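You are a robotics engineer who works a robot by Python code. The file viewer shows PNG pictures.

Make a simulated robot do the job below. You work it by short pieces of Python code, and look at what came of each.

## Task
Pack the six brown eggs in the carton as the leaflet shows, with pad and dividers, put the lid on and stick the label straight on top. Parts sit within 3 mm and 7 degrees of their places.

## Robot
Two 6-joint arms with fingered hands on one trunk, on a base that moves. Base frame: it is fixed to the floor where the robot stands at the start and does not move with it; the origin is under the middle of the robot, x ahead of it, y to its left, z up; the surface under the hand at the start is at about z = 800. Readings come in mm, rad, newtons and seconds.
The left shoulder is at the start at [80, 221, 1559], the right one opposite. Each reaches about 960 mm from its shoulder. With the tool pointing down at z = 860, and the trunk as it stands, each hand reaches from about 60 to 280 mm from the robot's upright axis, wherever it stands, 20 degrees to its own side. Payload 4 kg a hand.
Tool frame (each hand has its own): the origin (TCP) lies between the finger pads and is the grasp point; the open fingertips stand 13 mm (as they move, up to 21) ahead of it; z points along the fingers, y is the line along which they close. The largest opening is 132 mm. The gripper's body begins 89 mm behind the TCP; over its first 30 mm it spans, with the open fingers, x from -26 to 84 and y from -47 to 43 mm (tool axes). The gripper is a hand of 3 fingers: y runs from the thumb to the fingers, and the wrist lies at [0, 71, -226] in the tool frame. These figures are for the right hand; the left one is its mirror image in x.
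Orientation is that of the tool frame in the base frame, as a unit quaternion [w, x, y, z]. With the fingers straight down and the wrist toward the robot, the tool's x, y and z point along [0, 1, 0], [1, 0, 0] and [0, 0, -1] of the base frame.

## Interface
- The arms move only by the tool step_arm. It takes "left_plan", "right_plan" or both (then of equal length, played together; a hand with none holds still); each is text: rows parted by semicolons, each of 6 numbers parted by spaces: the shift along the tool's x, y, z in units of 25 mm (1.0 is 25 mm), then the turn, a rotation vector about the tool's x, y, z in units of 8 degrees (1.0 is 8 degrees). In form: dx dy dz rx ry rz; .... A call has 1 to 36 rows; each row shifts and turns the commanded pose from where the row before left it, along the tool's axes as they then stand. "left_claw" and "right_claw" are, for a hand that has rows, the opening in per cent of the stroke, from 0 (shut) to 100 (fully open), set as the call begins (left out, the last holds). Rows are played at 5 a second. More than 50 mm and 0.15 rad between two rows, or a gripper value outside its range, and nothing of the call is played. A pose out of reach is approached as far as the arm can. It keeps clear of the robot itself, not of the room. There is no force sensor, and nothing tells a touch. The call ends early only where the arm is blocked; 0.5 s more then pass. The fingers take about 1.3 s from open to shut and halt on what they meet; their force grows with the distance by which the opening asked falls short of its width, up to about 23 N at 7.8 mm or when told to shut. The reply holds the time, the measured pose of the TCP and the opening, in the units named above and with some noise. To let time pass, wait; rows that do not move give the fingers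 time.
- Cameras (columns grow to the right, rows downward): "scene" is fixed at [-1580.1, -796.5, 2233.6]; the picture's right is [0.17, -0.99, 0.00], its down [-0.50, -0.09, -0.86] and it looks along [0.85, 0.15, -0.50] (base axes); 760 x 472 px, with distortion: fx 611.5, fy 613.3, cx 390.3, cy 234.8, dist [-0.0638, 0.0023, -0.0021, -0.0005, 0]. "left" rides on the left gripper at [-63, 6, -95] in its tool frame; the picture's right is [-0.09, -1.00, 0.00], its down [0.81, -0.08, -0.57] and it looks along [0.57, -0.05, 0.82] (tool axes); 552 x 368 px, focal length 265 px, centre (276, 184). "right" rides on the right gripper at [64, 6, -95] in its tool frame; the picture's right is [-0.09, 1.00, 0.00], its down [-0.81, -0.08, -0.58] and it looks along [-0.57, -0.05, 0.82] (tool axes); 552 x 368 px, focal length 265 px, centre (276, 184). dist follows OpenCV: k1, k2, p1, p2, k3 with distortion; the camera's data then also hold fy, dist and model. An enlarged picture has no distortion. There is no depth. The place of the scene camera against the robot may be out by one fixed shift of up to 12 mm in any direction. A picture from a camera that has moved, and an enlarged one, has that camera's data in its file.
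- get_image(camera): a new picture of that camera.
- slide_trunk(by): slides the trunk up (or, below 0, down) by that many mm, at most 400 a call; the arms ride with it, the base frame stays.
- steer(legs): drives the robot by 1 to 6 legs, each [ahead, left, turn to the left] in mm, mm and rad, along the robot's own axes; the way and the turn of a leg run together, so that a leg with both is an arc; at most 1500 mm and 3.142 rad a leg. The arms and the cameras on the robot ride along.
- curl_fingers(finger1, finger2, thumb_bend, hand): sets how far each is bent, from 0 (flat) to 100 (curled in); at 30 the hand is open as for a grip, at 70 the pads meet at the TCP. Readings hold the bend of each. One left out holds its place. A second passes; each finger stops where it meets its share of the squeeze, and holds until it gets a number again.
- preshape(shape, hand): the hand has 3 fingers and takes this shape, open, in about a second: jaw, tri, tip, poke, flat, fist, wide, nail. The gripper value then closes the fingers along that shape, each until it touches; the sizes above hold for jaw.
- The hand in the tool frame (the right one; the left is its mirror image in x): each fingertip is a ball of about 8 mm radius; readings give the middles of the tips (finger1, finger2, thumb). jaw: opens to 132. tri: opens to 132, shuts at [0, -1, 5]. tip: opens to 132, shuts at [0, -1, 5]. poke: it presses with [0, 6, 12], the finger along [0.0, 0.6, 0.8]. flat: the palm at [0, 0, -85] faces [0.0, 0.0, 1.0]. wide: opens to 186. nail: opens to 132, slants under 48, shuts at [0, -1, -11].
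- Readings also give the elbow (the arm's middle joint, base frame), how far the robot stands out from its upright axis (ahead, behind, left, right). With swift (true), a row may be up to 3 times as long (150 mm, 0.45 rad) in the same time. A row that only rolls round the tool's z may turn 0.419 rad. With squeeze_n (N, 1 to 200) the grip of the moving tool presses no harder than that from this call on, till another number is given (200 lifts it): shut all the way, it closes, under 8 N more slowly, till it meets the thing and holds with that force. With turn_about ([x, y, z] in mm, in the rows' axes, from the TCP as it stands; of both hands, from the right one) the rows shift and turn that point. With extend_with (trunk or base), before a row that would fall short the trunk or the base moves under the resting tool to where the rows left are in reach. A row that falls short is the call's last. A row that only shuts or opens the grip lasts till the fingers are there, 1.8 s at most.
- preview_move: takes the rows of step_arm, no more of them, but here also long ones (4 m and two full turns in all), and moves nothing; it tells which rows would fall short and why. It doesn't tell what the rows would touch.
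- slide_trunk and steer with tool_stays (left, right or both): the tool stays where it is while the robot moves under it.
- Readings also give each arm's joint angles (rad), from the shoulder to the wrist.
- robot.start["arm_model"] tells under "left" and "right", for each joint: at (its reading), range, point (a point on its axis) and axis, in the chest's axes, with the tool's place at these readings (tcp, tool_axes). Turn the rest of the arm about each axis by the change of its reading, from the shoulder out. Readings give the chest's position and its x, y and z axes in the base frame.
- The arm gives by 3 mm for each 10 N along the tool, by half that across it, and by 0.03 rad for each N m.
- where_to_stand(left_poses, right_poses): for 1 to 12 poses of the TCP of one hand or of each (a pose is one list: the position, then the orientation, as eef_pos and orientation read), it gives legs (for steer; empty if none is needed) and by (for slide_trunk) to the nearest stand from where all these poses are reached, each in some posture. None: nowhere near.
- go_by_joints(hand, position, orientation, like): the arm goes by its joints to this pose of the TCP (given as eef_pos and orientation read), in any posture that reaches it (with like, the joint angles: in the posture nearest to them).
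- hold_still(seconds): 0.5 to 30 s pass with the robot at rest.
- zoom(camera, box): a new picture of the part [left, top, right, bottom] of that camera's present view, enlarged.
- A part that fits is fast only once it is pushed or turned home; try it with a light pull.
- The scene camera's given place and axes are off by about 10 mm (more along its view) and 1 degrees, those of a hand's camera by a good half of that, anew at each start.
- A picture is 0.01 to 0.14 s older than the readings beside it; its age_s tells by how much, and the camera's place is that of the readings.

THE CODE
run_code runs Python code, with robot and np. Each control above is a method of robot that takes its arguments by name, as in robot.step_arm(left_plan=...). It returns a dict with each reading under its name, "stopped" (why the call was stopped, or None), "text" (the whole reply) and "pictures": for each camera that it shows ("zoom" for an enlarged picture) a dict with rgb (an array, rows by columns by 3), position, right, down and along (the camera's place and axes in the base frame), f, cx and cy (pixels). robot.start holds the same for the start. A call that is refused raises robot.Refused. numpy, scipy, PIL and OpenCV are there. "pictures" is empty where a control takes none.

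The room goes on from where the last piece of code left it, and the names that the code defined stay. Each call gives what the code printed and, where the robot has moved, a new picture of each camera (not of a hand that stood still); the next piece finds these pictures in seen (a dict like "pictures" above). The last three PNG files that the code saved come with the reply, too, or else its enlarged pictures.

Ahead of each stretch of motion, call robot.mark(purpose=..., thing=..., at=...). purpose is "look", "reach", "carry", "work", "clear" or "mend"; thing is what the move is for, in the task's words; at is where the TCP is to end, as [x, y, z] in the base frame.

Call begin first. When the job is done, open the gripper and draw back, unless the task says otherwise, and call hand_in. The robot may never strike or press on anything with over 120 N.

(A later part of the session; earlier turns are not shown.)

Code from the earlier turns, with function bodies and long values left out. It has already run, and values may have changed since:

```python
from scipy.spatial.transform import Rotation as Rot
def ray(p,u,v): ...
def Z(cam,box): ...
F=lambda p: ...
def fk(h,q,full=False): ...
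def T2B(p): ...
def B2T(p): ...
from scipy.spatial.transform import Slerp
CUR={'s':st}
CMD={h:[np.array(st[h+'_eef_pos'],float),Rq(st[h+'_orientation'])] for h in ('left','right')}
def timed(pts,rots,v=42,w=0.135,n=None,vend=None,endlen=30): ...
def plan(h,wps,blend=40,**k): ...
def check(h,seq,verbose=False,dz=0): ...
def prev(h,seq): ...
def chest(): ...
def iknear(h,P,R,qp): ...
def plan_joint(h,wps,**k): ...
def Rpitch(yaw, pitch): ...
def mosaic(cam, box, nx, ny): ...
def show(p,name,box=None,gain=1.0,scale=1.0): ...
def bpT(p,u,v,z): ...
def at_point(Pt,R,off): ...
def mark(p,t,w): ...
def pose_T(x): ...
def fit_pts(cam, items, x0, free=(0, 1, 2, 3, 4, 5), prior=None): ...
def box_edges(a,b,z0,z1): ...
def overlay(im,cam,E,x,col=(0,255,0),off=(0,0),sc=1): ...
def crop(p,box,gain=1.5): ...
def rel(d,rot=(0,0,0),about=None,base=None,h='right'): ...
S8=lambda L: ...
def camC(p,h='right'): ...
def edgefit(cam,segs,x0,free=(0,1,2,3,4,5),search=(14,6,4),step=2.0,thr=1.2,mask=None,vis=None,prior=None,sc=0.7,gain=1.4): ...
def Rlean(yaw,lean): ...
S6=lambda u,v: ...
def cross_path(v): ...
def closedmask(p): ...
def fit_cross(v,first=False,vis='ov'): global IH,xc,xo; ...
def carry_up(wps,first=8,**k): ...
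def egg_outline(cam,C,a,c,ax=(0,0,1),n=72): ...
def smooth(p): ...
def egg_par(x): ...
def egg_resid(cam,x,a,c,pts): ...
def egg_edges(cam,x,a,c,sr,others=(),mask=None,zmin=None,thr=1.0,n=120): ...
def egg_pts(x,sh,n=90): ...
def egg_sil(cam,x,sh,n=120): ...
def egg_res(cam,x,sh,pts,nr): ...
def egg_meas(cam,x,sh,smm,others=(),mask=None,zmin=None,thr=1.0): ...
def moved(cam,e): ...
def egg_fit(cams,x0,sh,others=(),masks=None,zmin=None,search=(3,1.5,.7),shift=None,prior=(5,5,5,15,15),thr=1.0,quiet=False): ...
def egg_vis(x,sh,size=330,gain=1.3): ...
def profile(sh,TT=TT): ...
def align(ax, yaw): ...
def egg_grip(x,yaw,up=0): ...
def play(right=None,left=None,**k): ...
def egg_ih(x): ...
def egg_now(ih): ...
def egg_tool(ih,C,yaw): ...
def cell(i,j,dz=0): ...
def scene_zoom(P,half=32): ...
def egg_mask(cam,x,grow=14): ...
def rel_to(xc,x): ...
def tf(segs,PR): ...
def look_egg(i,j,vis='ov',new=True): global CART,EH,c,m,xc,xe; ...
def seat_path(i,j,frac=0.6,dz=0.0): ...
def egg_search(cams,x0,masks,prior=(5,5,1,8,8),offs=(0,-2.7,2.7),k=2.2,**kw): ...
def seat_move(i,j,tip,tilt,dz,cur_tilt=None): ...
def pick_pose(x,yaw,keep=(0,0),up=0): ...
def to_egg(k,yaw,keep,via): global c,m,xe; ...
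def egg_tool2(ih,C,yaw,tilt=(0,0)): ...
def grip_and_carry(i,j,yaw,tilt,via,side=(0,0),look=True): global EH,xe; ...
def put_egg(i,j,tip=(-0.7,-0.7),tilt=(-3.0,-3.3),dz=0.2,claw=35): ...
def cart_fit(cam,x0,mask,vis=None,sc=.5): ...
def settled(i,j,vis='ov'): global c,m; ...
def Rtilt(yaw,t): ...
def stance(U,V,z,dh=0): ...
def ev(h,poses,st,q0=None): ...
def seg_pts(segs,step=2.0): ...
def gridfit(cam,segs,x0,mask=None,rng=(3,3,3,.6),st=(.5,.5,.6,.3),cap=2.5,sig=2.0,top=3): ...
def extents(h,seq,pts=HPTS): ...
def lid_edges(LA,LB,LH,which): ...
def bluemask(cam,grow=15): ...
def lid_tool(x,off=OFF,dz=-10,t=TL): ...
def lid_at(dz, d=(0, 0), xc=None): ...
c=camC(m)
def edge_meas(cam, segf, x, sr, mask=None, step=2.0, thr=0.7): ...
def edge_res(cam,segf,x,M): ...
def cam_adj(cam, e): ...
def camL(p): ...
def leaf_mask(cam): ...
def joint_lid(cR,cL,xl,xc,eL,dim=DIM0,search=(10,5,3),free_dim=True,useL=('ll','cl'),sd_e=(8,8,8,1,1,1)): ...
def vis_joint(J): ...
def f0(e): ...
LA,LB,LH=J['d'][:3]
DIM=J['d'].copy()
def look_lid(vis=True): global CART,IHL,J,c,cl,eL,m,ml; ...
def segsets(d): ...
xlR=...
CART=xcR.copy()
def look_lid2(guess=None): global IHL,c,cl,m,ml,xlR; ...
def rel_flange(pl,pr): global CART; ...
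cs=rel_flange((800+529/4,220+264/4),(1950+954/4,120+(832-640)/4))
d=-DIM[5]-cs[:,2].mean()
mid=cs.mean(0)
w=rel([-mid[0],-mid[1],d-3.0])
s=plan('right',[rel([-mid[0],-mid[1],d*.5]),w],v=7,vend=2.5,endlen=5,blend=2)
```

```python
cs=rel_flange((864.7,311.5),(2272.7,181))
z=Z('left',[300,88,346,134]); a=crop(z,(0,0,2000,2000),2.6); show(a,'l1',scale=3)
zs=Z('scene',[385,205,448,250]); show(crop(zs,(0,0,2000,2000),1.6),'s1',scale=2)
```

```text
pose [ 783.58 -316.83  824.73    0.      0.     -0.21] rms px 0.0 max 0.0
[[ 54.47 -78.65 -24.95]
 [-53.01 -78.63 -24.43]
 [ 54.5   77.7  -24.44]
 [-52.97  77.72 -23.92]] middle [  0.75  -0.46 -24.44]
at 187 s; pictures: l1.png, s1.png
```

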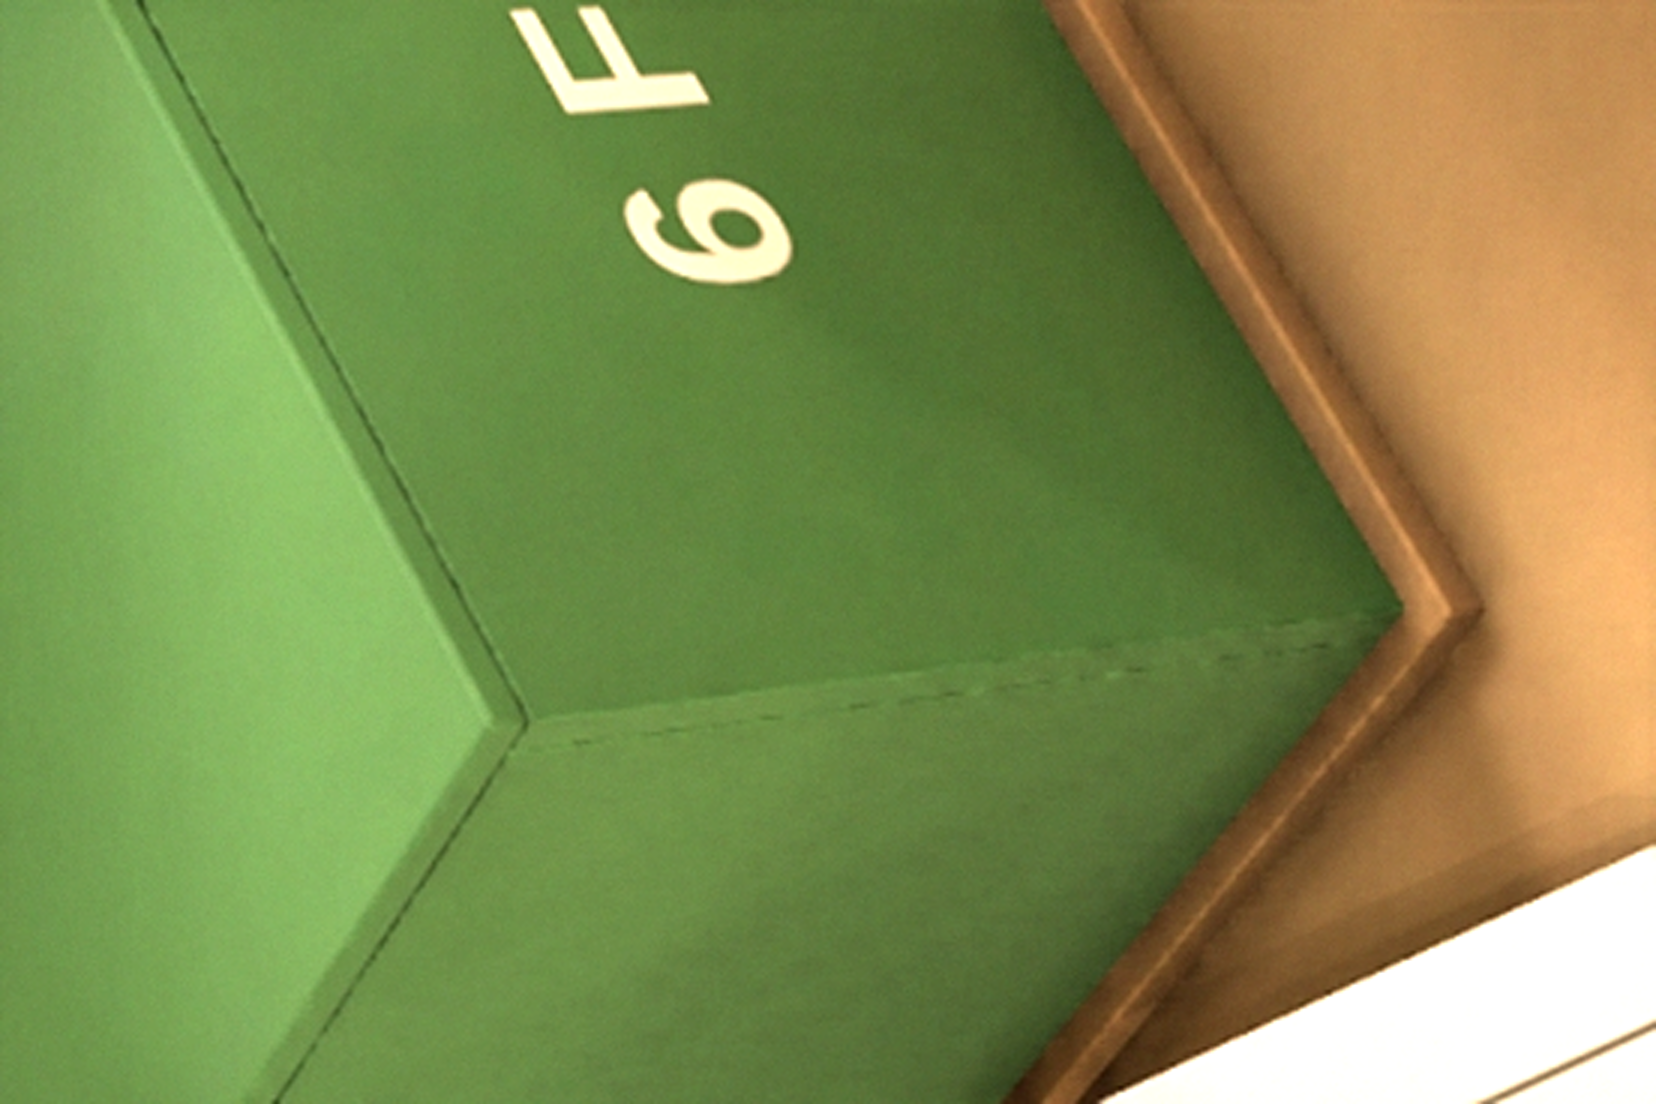

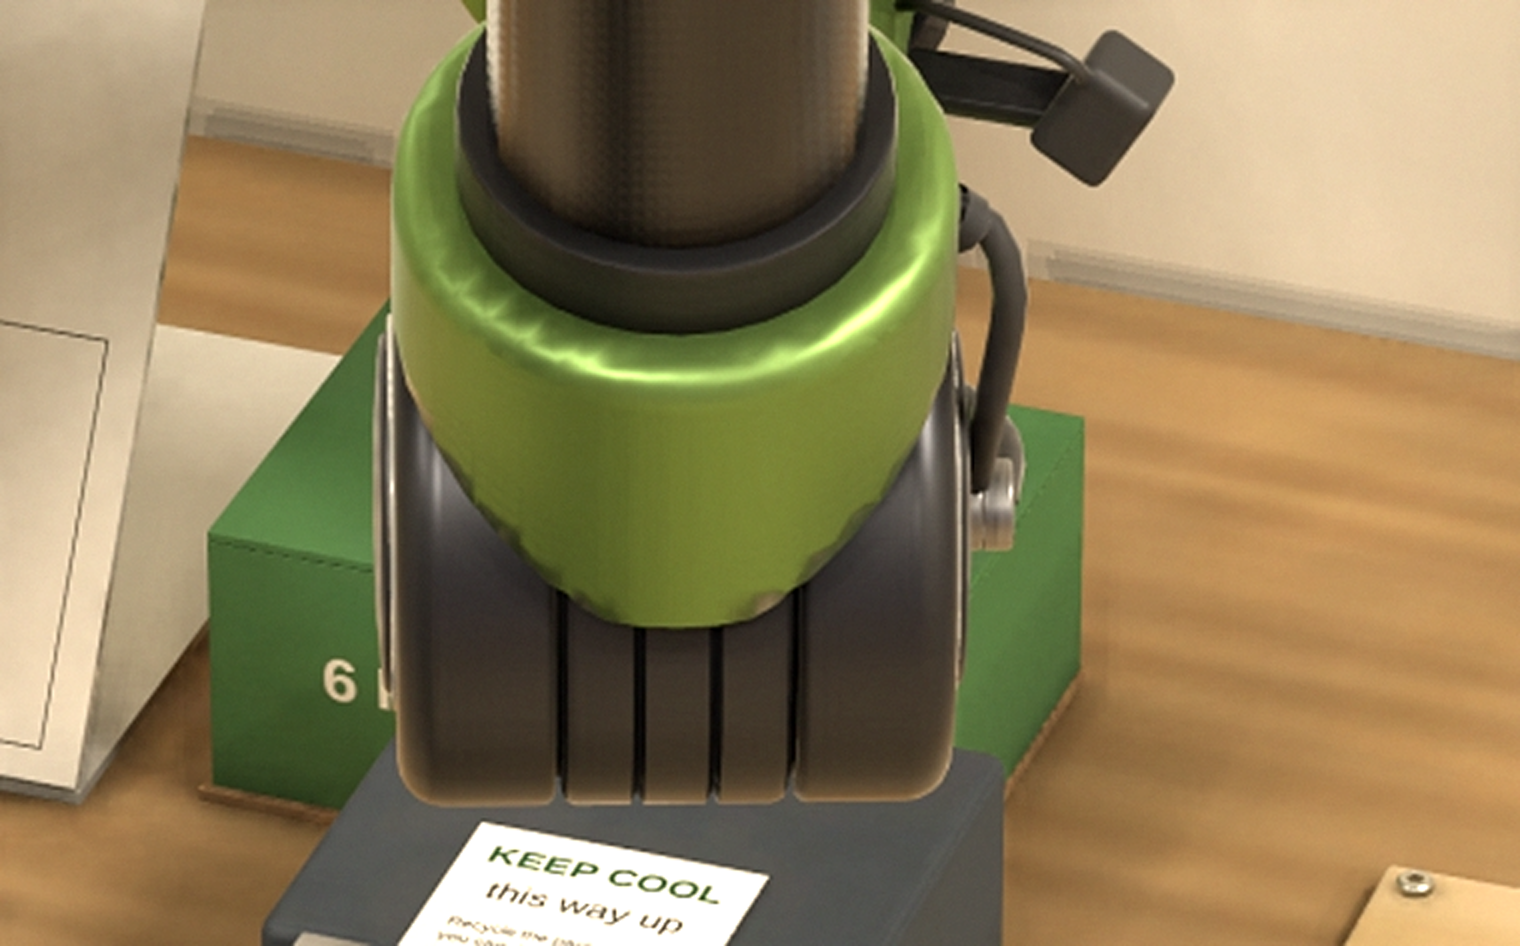

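```python
mark('clear','lid',rel([0,0,45]))
r=play(right=[rel([0,0,3.5])],quiet=True)
r=play(right=[tuple(CMD['right'])],right_claw=93,quiet=True); print(r['right_gripper_width'])
s=plan('right',[rel([0,0,46])],v=20); r=play(right=s)
m=mosaic('right',[0,0,552,368],6,6); c=camC(m)
xlid=edgefit(c,lid_edges(LA,LB,LH,['near','far','right','left','nearb','nr','nl']),np.array([785,-317.3,865,0,0,89.8]),mask=bluemask(c),search=(30,16,8,4),thr=.7,prior=[9,9,9,1,1,9],vis='ov',sc=.5)
ml=mosaic('left',[184,0,368,184],2,3); show(crop(ml,(380,100,1100,1000),1.9),'l1',scale=1.2)
```

```text
122.1
right T [ 785.02 -352.29  898.1 ] err [0.56 0.87 0.39] rot err deg [-0.3  -0.03 -0.06] w 122.4 q [-0.365, 0.206, 0.0, 1.541, -0.321, -1.117, -2.749]
t 190.4 stopped None chest z 1460.7
edgefit [ 785.19 -318.04  866.02    1.52    1.12   89.83] n 245 of 375 med px 0.17
at 190 s; pictures: scene, right, ov.png, l1.png
```

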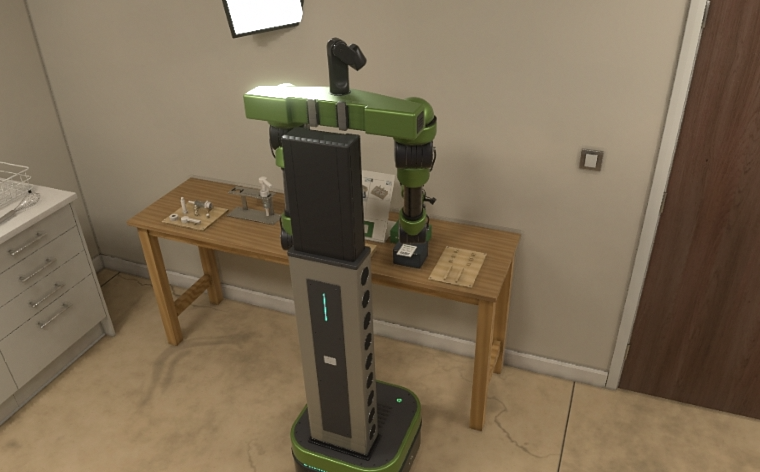

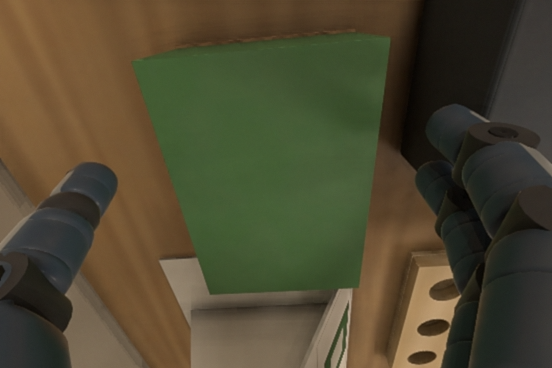

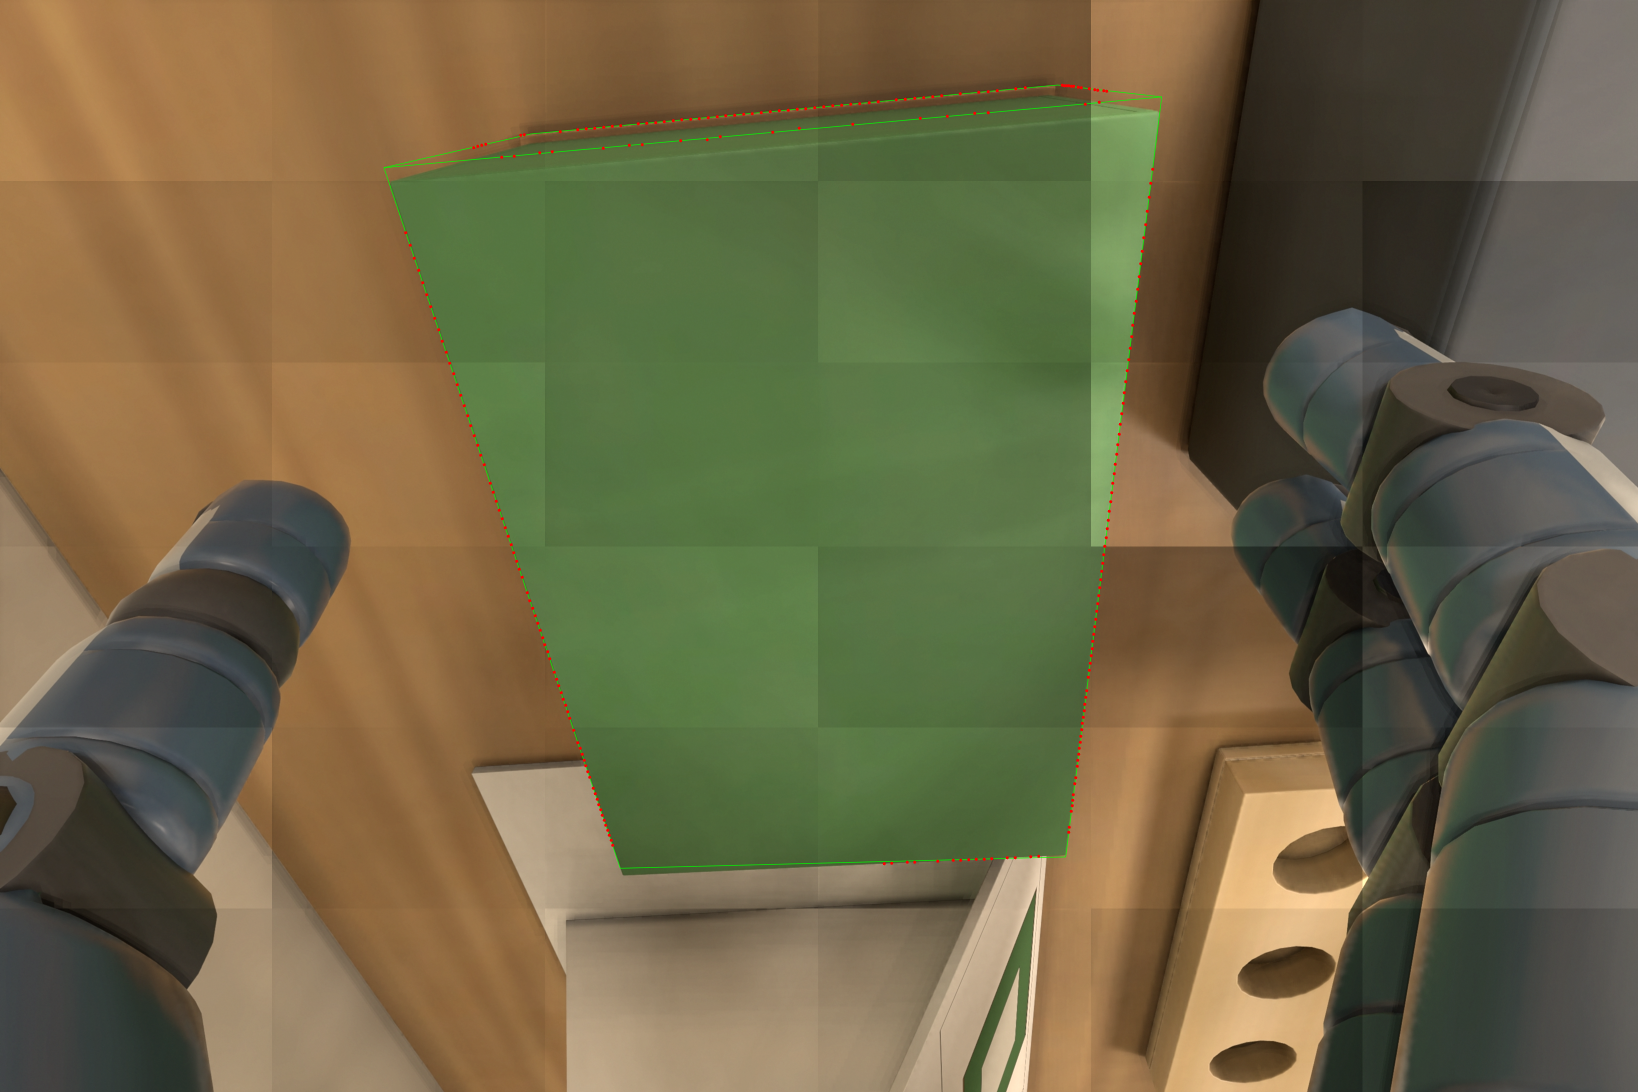

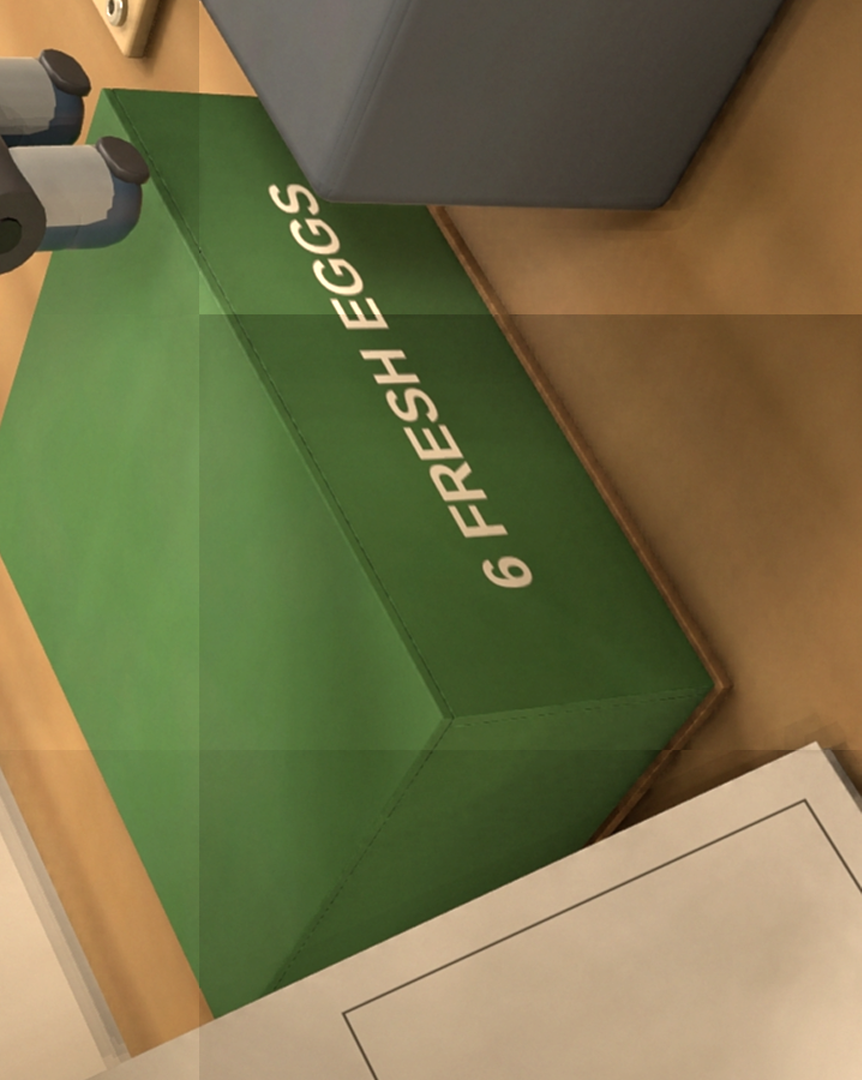

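```python
it=[('p',(-LA,-LB,0),(387*2,182*2)),('p',(-LA,LB,0),(1160*2,112*2)),('p',(LA,-LB,0),(623*2,875*2)),('p',(LA,LB,0),(1067*2,855*2))]
x0=fit_pts(c,it,np.array([785,-317.3,865,0,0,89.8]),free=(0,1,2,5))
xlid=edgefit(c,lid_edges(LA,LB,LH,['near','far','right','left']),x0,mask=bluemask(c),search=(6,4),thr=.7,free=(0,1,2,5))
LID=xlid.copy()
LAB0=np.array([588.7,-368.6,877.3,0,0,0.6])
PP=96.5
wpre=(T2B([522,-368.6,884]),Rpitch(0.6,PP)); whigh=(T2B([535,-385,950]),Rpitch(5,72))
qa=np.array(CUR['s']['right_joint angles']); qref=np.array([-1.2,-.56,0,1.64,-1.1,-1.05,1.83])
qp=iknear('right',*wpre,qref); qh=iknear('right',*whigh,qref); print(qa,qh,qp)
ch,Rc=chest()
def wq(q): p,R_=fk('right',q); return (ch+Rc@p,Rc@R_)
HP2=np.array([[x,y,z] for x in (-22,22) for y,z in ((-32,12),(32,12),(-60,-45),(60,-45),(-47,-138),(50,-138))]+[[90,-25,-80],[90,30,-80],[90,-25,-120],[90,30,-120]],float)
mid=[wq(qa+(qh-qa)*f+np.array([0,0,0,0.12,0,0,0])*np.sin(np.pi*f)) for f in (.25,.5,.75)]
s=plan_joint('right',mid+[whigh,wpre],v=42,w=.145,vend=12,endlen=10); check('right',s); print(extents('right',s,HP2).round())
```

```text
pose [ 784.54 -316.21  865.82    0.      0.     89.83] rms px 1.9 max 3.4
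edgefit [ 784.52 -316.2   865.72    0.      0.     89.88] n 212 of 262 med px 0.33
[-0.36  0.21  0.    1.54 -0.32 -1.12 -2.75] [-1.02 -0.73  0.    2.21 -0.48 -1.17  1.06] [-1.51 -0.53  0.    1.63 -1.06 -1.26  1.94]
right 27 rows; min margin 0.31 max step 0.29 end q [-1.51 -0.53  0.    1.63 -1.06 -1.26  1.94]
[[ 777. -344.  896.  716. -433.  884.  838. -317. 1035.  706. -335. 1122.]
 [ 764. -327.  894.  701. -425.  881.  825. -300. 1034.  691. -330. 1120.]
 [ 747. -306.  894.  683. -416.  879.  809. -276. 1034.  671. -325. 1117.]
 [ 732. -286.  895.  666. -406.  878.  793. -253. 1036.  651. -320. 1116.]
 [ 718. -269.  899.  644. -396.  879.  777. -233. 1039.  632. -317. 1115.]
 [ 704. -253.  904.  620. -385.  881.  761. -216. 1042.  612. -314. 1114.]
 [ 691. -240.  909.  596. -374.  883.  744. -202. 1045.  593. -313. 1112.]
 [ 679. -229.  915.  575. -362.  886.  728. -191. 1048.  575. -312. 1111.]
 [ 667. -221.  921.  554. -350.  889.  711. -183. 1051.  556. -313. 1109.]
 [ 657. -216.  928.  535. -345.  894.  696. -179. 1054.  538. -314. 1107.]
 [ 647. -213.  935.  517. -344.  900.  686. -178. 1057.  520. -316. 1107.]
 [ 638. -213.  942.  501. -343.  905.  675. -181. 1060.  503. -319. 1106.]
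 [ 628. -216.  948.  486. -348.  909.  664. -182. 1061.  486. -323. 1104.]
 [ 619. -222.  951.  473. -354.  912.  652. -186. 1060.  469. -328. 1101.]
 [ 610. -231.  954.  461. -361.  914.  641. -194. 1059.  453. -333. 1099.]
 [ 602. -243.  957.  451. -367.  916.  630. -205. 1059.  437. -339. 1097.]
 [ 594. -257.  960.  443. -374.  915.  618. -219. 1058.  421. -346. 1096.]
 [ 585. -274.  960.  434. -381.  914.  609. -235. 1056.  406. -354. 1094.]
 [ 575. -293.  959.  424. -389.  912.  601. -242. 1052.  392. -362. 1092.]
 [ 565. -315.  957.  417. -396.  909.  591. -253. 1049.  378. -372. 1090.]
 [ 555. -338.  954.  410. -404.  908.  581. -267. 1045.  365. -382. 1088.]
 [ 544. -363.  950.  397. -412.  905.  569. -284. 1040.  352. -391. 1085.]
 [ 535. -386.  930.  389. -416.  883.  557. -298. 1016.  337. -392. 1059.]
 [ 534. -387.  903.  390. -413.  849.  550. -294.  974.  321. -379. 1006.]
 [ 529. -380.  890.  391. -404.  829.  542. -286.  951.  304. -373.  963.]
 [ 525. -372.  885.  383. -395.  822.  539. -282.  942.  294. -371.  939.]
 [ 522. -369.  884.  379. -392.  819.  538. -279.  939.  289. -371.  929.]]
at 190 s; pictures: none, as the robot has not moved
```

```python
from scipy.interpolate import PchipInterpolator as PC
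def curve(h,ts,Ps,yaws,pitches,N=400,**k):
    t=np.linspace(0,1,N); P=PC(ts,np.array(Ps,float))(t); ya=PC(ts,yaws)(t); pi=PC(ts,pitches)(t)
    Pb=np.array([T2B(p) for p in P]); Rs=Rot.from_matrix(np.array([Rpitch(a,b) for a,b in zip(ya,pi)]))
    e0=(Rot.from_matrix(CMD[h][1])*Rs[0].inv()).as_rotvec(); a=np.clip(1-t/.3,0,1)[:,None]
    Rs=Rot.from_rotvec(a*e0)*Rs; Pb=Pb+a*(CMD[h][0]-Pb[0])
    return timed(Pb,Rs,**k)
P0=B2T(CMD['right'][0])
s=curve('right',[0,.25,.5,.75,1],[P0,[720,-362,930],[635,-372,945],[545,-372,940],[521,-368.6,884]],[180,128,76,26,0.6],[0,6,24,56,PP],v=42,w=.14,vend=12,endlen=10)
check('right',s,verbose=False); E=extents('right',s,HP2); print(E.round()); prev('right',s)
```

```text
right 29 rows; min margin -0.08 max step 0.43 end q [-1.51 -0.53  0.    1.63 -1.06 -1.27  1.95]
[[ 781. -354.  900.  720. -440.  887.  842. -320. 1039.  711. -336. 1126.]
 [ 774. -355.  905.  712. -443.  892.  837. -317. 1044.  706. -331. 1130.]
 [ 765. -356.  911.  702. -446.  898.  830. -314. 1050.  701. -325. 1137.]
 [ 756. -357.  916.  693. -447.  903.  821. -311. 1055.  698. -321. 1143.]
 [ 746. -359.  921.  675. -447.  907.  810. -307. 1061.  696. -319. 1149.]
 [ 736. -360.  925.  659. -447.  911.  798. -305. 1066.  694. -319. 1154.]
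 [ 725. -361.  929.  643. -446.  914.  784. -304. 1070.  692. -321. 1160.]
 [ 714. -363.  932.  628. -445.  916.  769. -305. 1074.  690. -325. 1164.]
 [ 703. -365.  935.  614. -443.  918.  752. -308. 1079.  687. -332. 1169.]
 [ 690. -366.  938.  601. -442.  920.  734. -312. 1083.  682. -341. 1173.]
 [ 678. -368.  940.  588. -449.  921.  715. -317. 1086.  675. -352. 1177.]
 [ 666. -370.  942.  575. -455.  922.  693. -324. 1089.  665. -365. 1179.]
 [ 653. -371.  944.  559. -463.  922.  678. -328. 1091.  653. -379. 1181.]
 [ 641. -372.  945.  539. -471.  922.  669. -330. 1092.  637. -393. 1181.]
 [ 628. -372.  945.  519. -476.  920.  660. -332. 1091.  617. -405. 1179.]
 [ 615. -372.  945.  499. -480.  919.  649. -332. 1090.  594. -416. 1177.]
 [ 601. -372.  944.  479. -481.  917.  638. -332. 1087.  568. -426. 1173.]
 [ 588. -372.  944.  460. -480.  915.  626. -333. 1084.  538. -434. 1167.]
 [ 575. -372.  943.  442. -476.  913.  614. -329. 1080.  507. -439. 1160.]
 [ 563. -372.  942.  426. -470.  911.  601. -323. 1074.  475. -441. 1151.]
 [ 553. -372.  941.  413. -462.  909.  590. -318. 1067.  442. -440. 1139.]
 [ 545. -372.  940.  403. -453.  907.  580. -313. 1058.  412. -437. 1125.]
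 [ 539. -372.  937.  397. -443.  903.  571. -308. 1046.  383. -430. 1106.]
 [ 533. -372.  931.  387. -432.  892.  562. -302. 1028.  357. -421. 1081.]
 [ 529. -371.  922.  382. -421.  876.  553. -296. 1007.  333. -409. 1050.]
 [ 525. -370.  911.  380. -410.  858.  544. -290.  981.  313. -396. 1015.]
 [ 522. -370.  899.  382. -400.  840.  536. -285.  960.  298. -383.  976.]
 [ 521. -369.  889.  380. -394.  826.  536. -281.  946.  291. -375.  944.]
 [ 521. -369.  884.  378. -392.  819.  537. -279.  939.  288. -371.  929.]]
right hand would fall short: row 13, 14, 15 (row 13: joint 5 at its end (1 is at the shoulder); short by 14.0 mm and 0.14 rad; another posture of the arm reaches the last pose; with extend_with the robot looks for a place from which the rows are in reach)
right fingertips at the last pose, as now bent (base frame): [[438.0, -451.0, 953.0], [434.0, -475.0, 954.0], [450.0, -466.0, 814.0]]
at 190 s; pictures: scene
```

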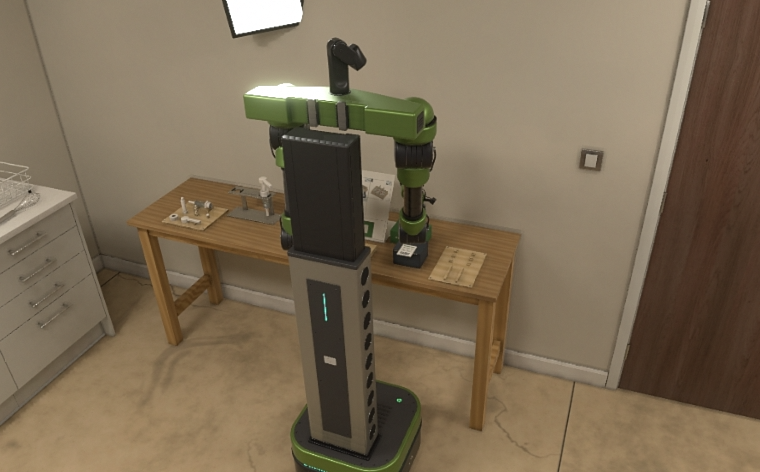

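```python
def curve(h,ts,Ps,yaws,pitches,N=300,v=42,w=.14,jq=.24,vend=12,endlen=10,n=None):
    t=np.linspace(0,1,N); P=PC(ts,np.array(Ps,float))(t); ya=PC(ts,yaws)(t); pi=PC(ts,pitches)(t)
    Pb=np.array([T2B(p) for p in P]); Rs=Rot.from_matrix(np.array([Rpitch(a,b) for a,b in zip(ya,pi)]))
    e0=(Rot.from_matrix(CMD[h][1])*Rs[0].inv()).as_rotvec(); a=np.clip(1-t/.3,0,1)[:,None]
    Rs=Rot.from_rotvec(a*e0)*Rs; Pb=Pb+a*(CMD[h][0]-Pb[0])
    return pace(h,Pb,Rs,v,w,jq,vend,endlen,n)
def pace(h,Pb,Rs,v=42,w=.14,jq=.24,vend=12,endlen=10,n=None):
    q=np.array(CUR['s'][h+'_joint angles']);Q=[]
    for p,R_ in zip(Pb,Rs.as_matrix()): q=iknear(h,p,R_,q);Q.append(q)
    dq=np.abs(np.diff(Q,axis=0)).max(1); dp=np.linalg.norm(np.diff(Pb,axis=0),axis=1); da=(Rs[:-1].inv()*Rs[1:]).magnitude()
    rem=np.cumsum(dp[::-1])[::-1]; vv=np.minimum(v,vend+np.maximum(0,rem-endlen)*0.6)
    cst=np.maximum.reduce([dp/vv,da/w,dq/jq,np.full(len(dp),1e-9)]); s_=np.r_[0,np.cumsum(cst)];L=s_[-1]
    def prof(n): k=np.arange(n); return np.minimum(1,np.minimum(k+1,n-k)/2.5)
    k=1
    while prof(k).sum()<L: k+=1
    if n: k=max(k,n)
    p=prof(k); idx=np.interp(np.cumsum(p)/p.sum()*L,s_,np.arange(len(s_)))
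    P=np.array([np.interp(idx,np.arange(len(s_)),Pb[:,j]) for j in range(3)]).T
    return list(zip(P,Slerp(np.arange(len(s_)),Rs)(np.clip(idx,0,len(s_)-1)).as_matrix()))
s=curve('right',[0,.25,.5,.75,1],[P0,[725,-350,925],[650,-345,940],[555,-355,938],[521,-368.6,884]],[180,128,76,28,0.6],[0,17,42,68,PP])
check('right',s); E=extents('right',s,HP2); print(E.round()); prev('right',s)
```

```text
right 32 rows; min margin 0.09 max step 0.23 end q [-1.51 -0.53  0.    1.63 -1.06 -1.27  1.95]
[[ 781. -353.  900.  721. -439.  886.  843. -320. 1039.  714. -335. 1126.]
 [ 775. -353.  903.  715. -441.  889.  840. -316. 1044.  715. -330. 1131.]
 [ 767. -352.  908.  707. -444.  893.  834. -313. 1050.  717. -326. 1138.]
 [ 759. -352.  912.  701. -445.  896.  827. -308. 1055.  720. -325. 1144.]
 [ 750. -351.  916.  690. -448.  899.  821. -304. 1060.  722. -326. 1150.]
 [ 742. -351.  919.  676. -449.  901.  814. -302. 1065.  724. -331. 1155.]
 [ 733. -350.  923.  662. -450.  903.  805. -301. 1069.  725. -338. 1159.]
 [ 724. -350.  925.  649. -451.  904.  793. -301. 1072.  724. -347. 1162.]
 [ 715. -349.  928.  636. -450.  906.  780. -303. 1075.  721. -359. 1165.]
 [ 705. -348.  931.  624. -449.  907.  764. -306. 1077.  715. -371. 1166.]
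 [ 695. -348.  933.  611. -454.  908.  745. -309. 1079.  706. -385. 1167.]
 [ 685. -347.  936.  599. -459.  909.  724. -310. 1080.  694. -399. 1167.]
 [ 675. -346.  938.  586. -462.  910.  701. -312. 1080.  677. -413. 1165.]
 [ 664. -345.  939.  566. -468.  910.  689. -311. 1079.  657. -426. 1162.]
 [ 653. -345.  940.  545. -473.  910.  681. -309. 1077.  633. -438. 1157.]
 [ 641. -345.  940.  523. -476.  909.  672. -308. 1073.  606. -447. 1151.]
 [ 627. -346.  940.  500. -476.  908.  660. -309. 1069.  574. -454. 1144.]
 [ 613. -347.  940.  478. -474.  907.  647. -311. 1065.  540. -458. 1136.]
 [ 598. -349.  939.  456. -470.  906.  633. -313. 1060.  505. -459. 1127.]
 [ 583. -350.  939.  437. -463.  906.  618. -316. 1054.  469. -457. 1118.]
 [ 569. -352.  939.  421. -455.  905.  603. -313. 1047.  434. -451. 1106.]
 [ 558. -354.  938.  409. -446.  901.  590. -307. 1039.  404. -444. 1094.]
 [ 552. -356.  937.  404. -439.  897.  582. -303. 1032.  384. -438. 1083.]
 [ 547. -357.  936.  400. -433.  892.  575. -300. 1025.  368. -431. 1072.]
 [ 543. -358.  933.  398. -428.  887.  569. -297. 1018.  356. -426. 1061.]
 [ 539. -359.  930.  394. -423.  881.  564. -294. 1010.  344. -420. 1050.]
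 [ 536. -360.  925.  390. -418.  875.  558. -291. 1000.  333. -413. 1037.]
 [ 532. -361.  920.  387. -412.  866.  552. -289.  988.  322. -405. 1020.]
 [ 527. -363.  911.  385. -405.  855.  545. -285.  974.  309. -395.  998.]
 [ 523. -366.  898.  383. -398.  837.  537. -282.  957.  296. -382.  965.]
 [ 521. -368.  889.  379. -394.  825.  537. -280.  945.  290. -374.  940.]
 [ 521. -369.  884.  378. -392.  819.  537. -279.  939.  288. -371.  929.]]
every row is in reach
right fingertips at the last pose, as now bent (base frame): [[438.0, -451.0, 953.0], [433.0, -475.0, 954.0], [450.0, -466.0, 814.0]]
at 190 s; pictures: scene
```

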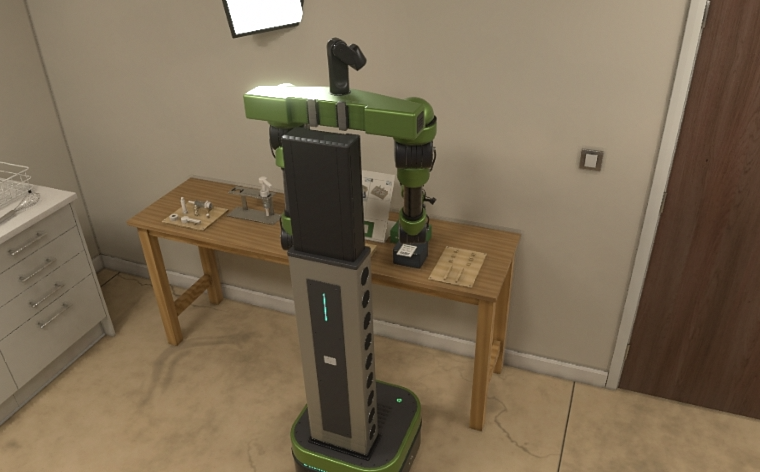

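```python
mark('reach','label',T2B([551,-368.6,877]))
r=play(right=s,right_claw=20); print(r['right_fingertips'])
m=mosaic('right',[92,0,460,306],4,5); c=camC(m); show(crop(m,(0,0,4000,3000),1.6),'ov',scale=.8)
zs=Z('scene',[385,222,448,267]); show(crop(zs,(0,0,2000,2000),1.6),'s1',scale=2)
```

```text
right T [ 521.03 -367.57  885.4 ] err [0.03 1.03 1.4 ] rot err deg [ 0.05 -0.06 -0.  ] w 26.5 q [-1.552, -0.525, 0.0, 1.628, -1.047, -1.302, 1.958]
t 197.4 stopped None chest z 1460.4
[[12.8, 21.2, 5.1], [-11.8, 21.1, 5.1], [0.1, -21.1, 3.9]]
at 197 s; pictures: scene, right, ov.png, s1.png
```

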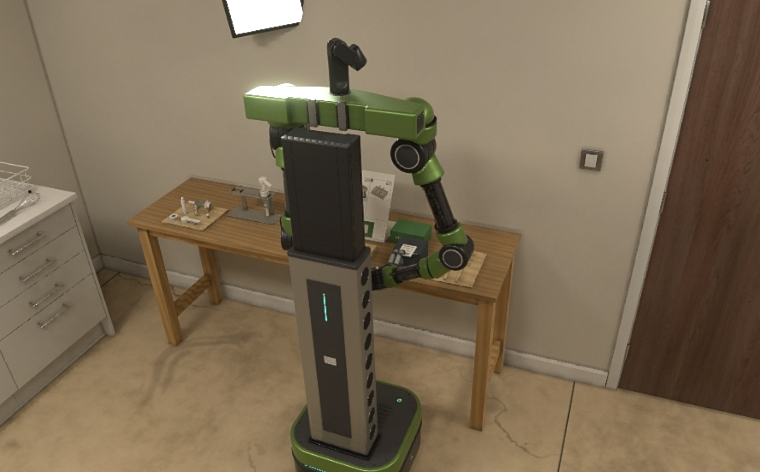

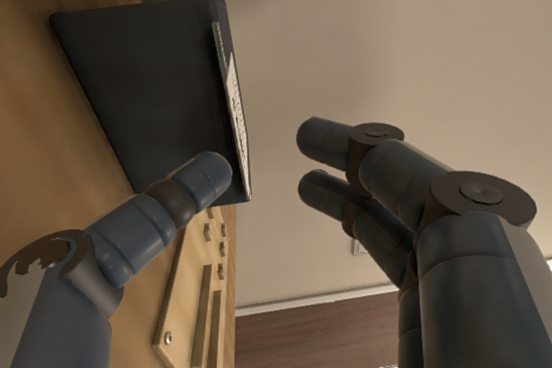

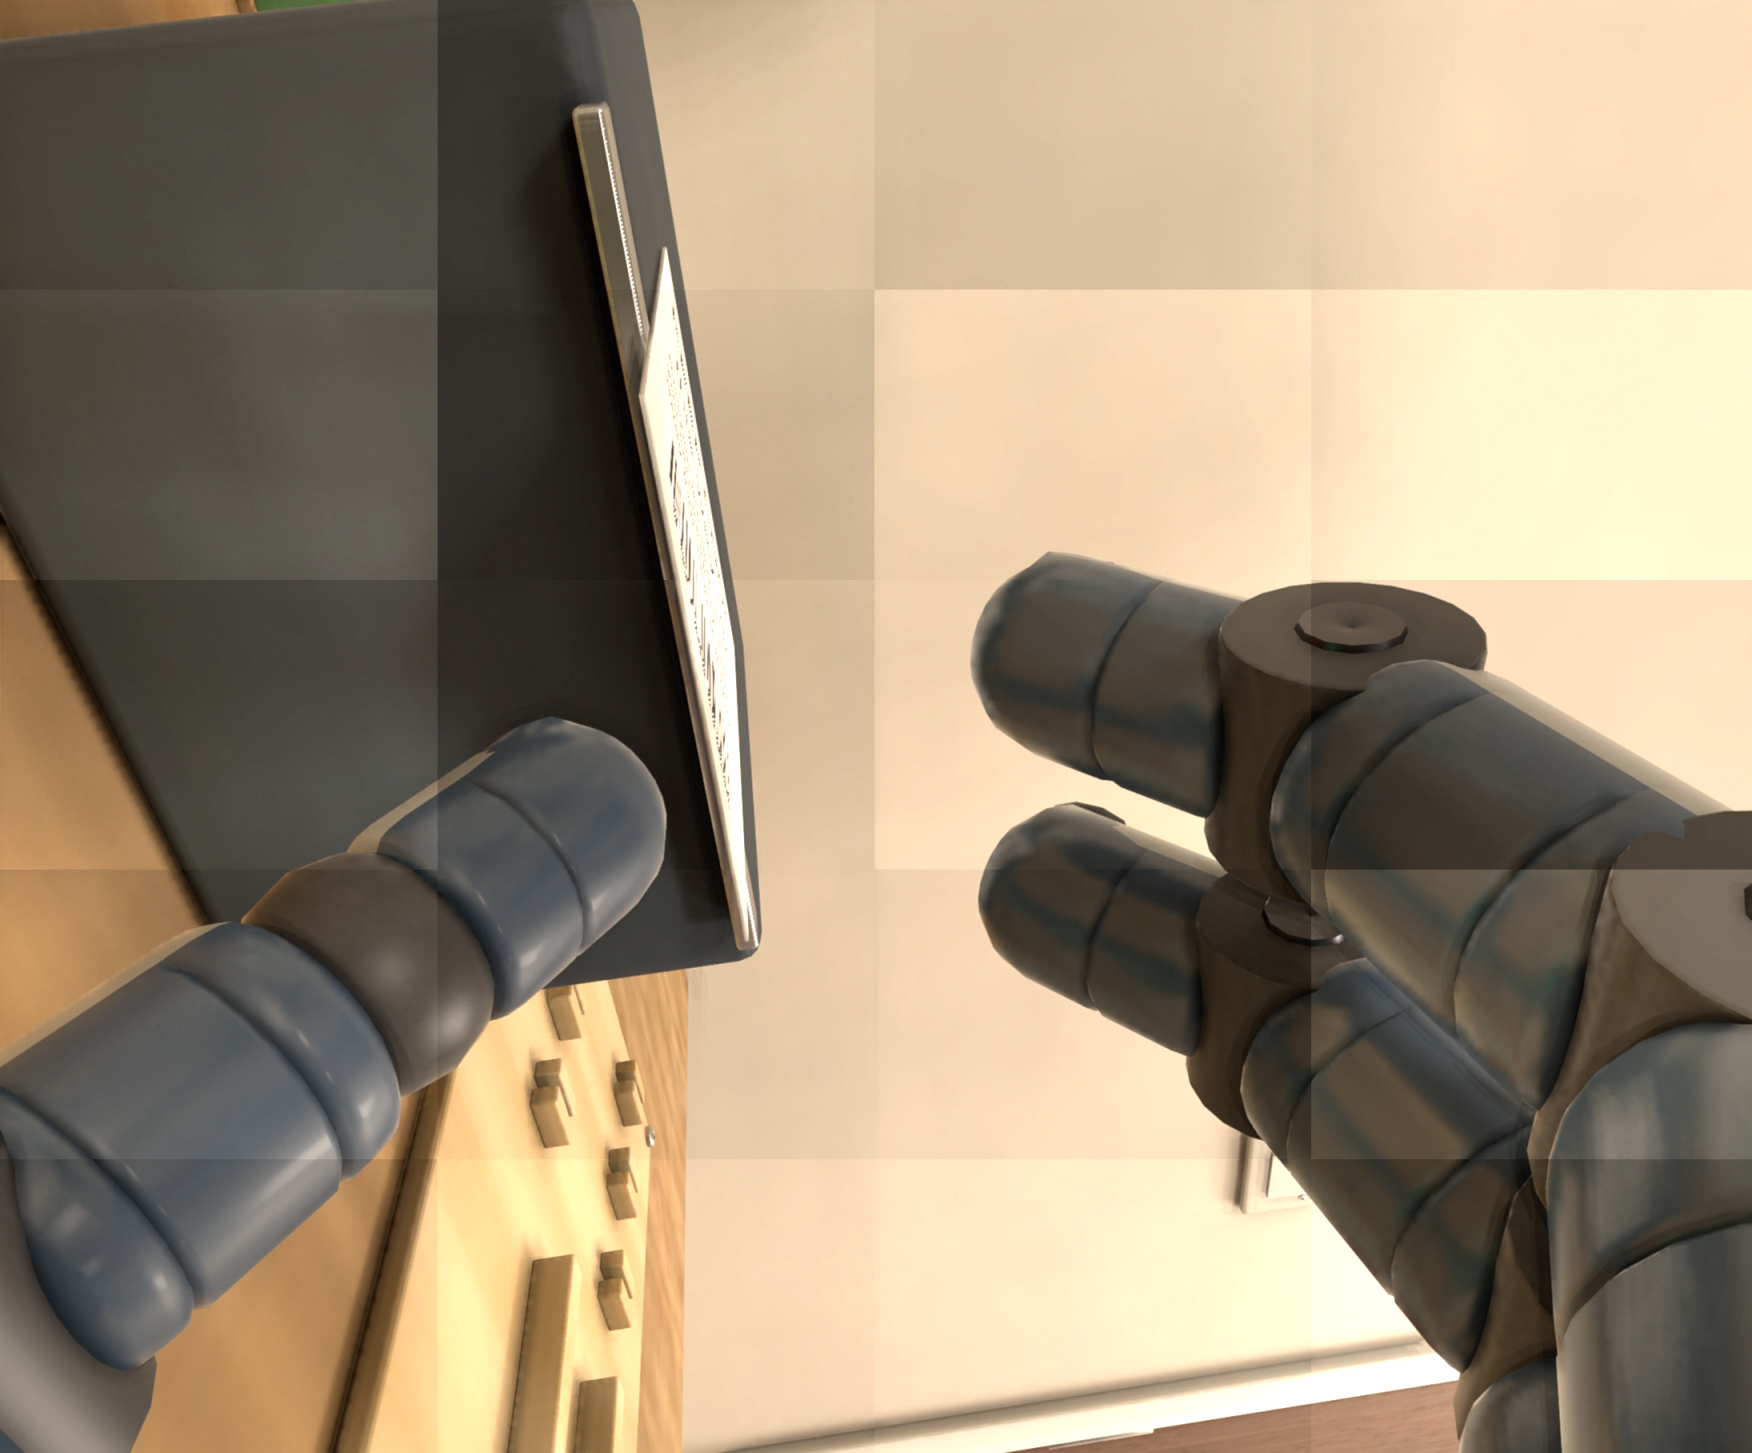

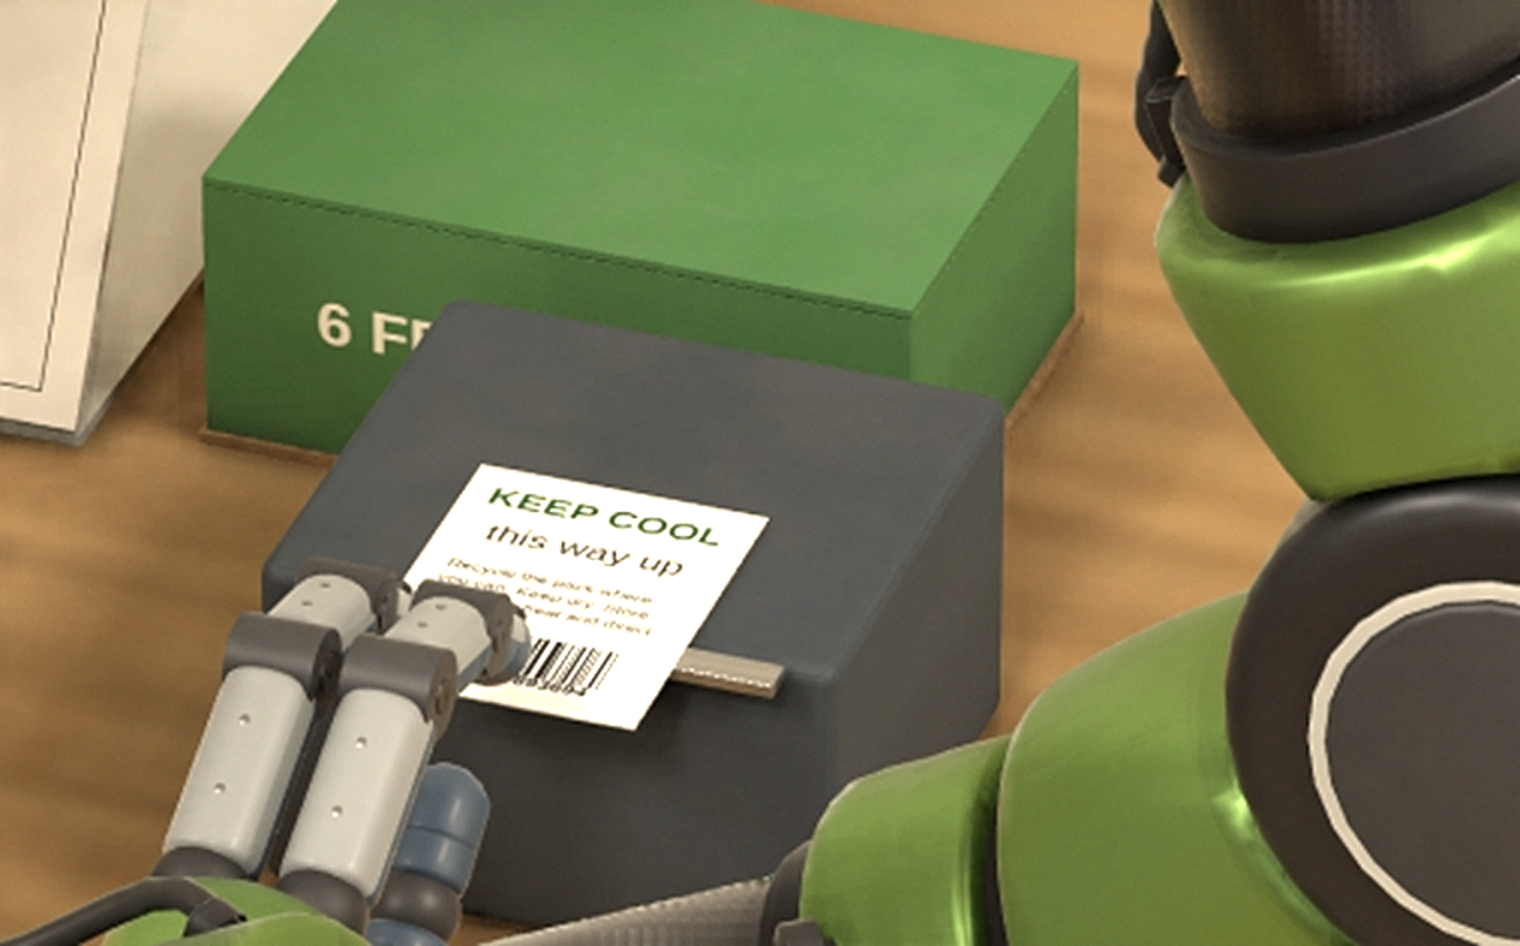

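```python
k=1/.8
it=[('p',(40,30,0),(667*k,248*k)),('p',(-40,30,0),(643*k,397*k)),('p',(-40,-30,0),(749*k,940*k)),('p',(40,-30,0),(735*k,647*k))]
xb=fit_pts(c,it,LAB0,free=(0,1,2,5)); xb6=fit_pts(c,it,LAB0,prior=[20,20,20,1,1,3])
print('bar',bpT(c,603*k,105*k,875.5))
zsF=F(zs)
for n_,(u,v) in dict(FL=(483,464),FR=(769,518),NR=(635,731)).items(): print(n_,bpT(zsF,u/2,v/2,877.3))
P,R=CMD['right']; ft=np.array(r['right_fingertips']); print([B2T(P+R@f) for f in ft])
# thumb joints seen from the side
for nm,(u,v) in dict(tip=(572,808),ball=(375,975),knuckle=(10,1370)).items():
    o,d=ray(c,u*k,v*k); o=R.T@(o-P); d=R.T@d; print(nm,o+d*(-o[0]/d[0]))
```

```text
pose [ 588.62 -369.16  873.85    0.      0.      0.28] rms px 1.8 max 3.4
pose [ 588.69 -369.18  873.95   -0.35   -0.2     0.28] rms px 0.4 max 0.9
bar [ 537.99 -317.41  875.5 ]
FL [ 629.32 -337.95  877.3 ]
FR [ 629.54 -397.83  877.3 ]
NR [ 549.16 -398.92  877.3 ]
[array([ 523.53, -355.77,  905.64]), array([ 523.8 , -380.37,  905.54]), array([ 527.26, -368.43,  863.48])]
tip [  0.   -22.52   7.03]
ball [  0.   -33.08 -14.41]
knuckle [  0.   -42.67 -46.2 ]
at 197 s; pictures: none, as the robot has not moved
```

```python
Rg=Rpitch(0.3,PP); wg=at_point([556.6,-369.2,873.8],Rg,[0,0,4.2]); w1=rel([-20,0,1],base=wg)
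mark('reach','label',wg)
s=plan('right',[w1,wg],v=12,vend=6,endlen=8,blend=5); check('right',s)
r=play(right=s)
m=mosaic('right',[184,0,368,245],2,4); c=camC(m)
LABE=box_edges(40,30,0,0)
im=crop(m,(0,0,4000,3000),1.6); overlay(im,c,LABE,xb); show(im,'ov',scale=1)
```

```text
right 6 rows; min margin 0.39 max step 0.07 end q [-1.27 -0.5   0.    1.58 -1.13 -1.08  1.86]
right T [ 552.29 -368.3   873.8 ] err [-0.13  0.92  0.48] rot err deg [-0.   -0.24  0.46] w 26.5 q [-1.319, -0.501, 0.0, 1.58, -1.126, -1.108, 1.88]
t 199.1 stopped None chest z 1460.4
at 199 s; pictures: scene, right, ov.png
```

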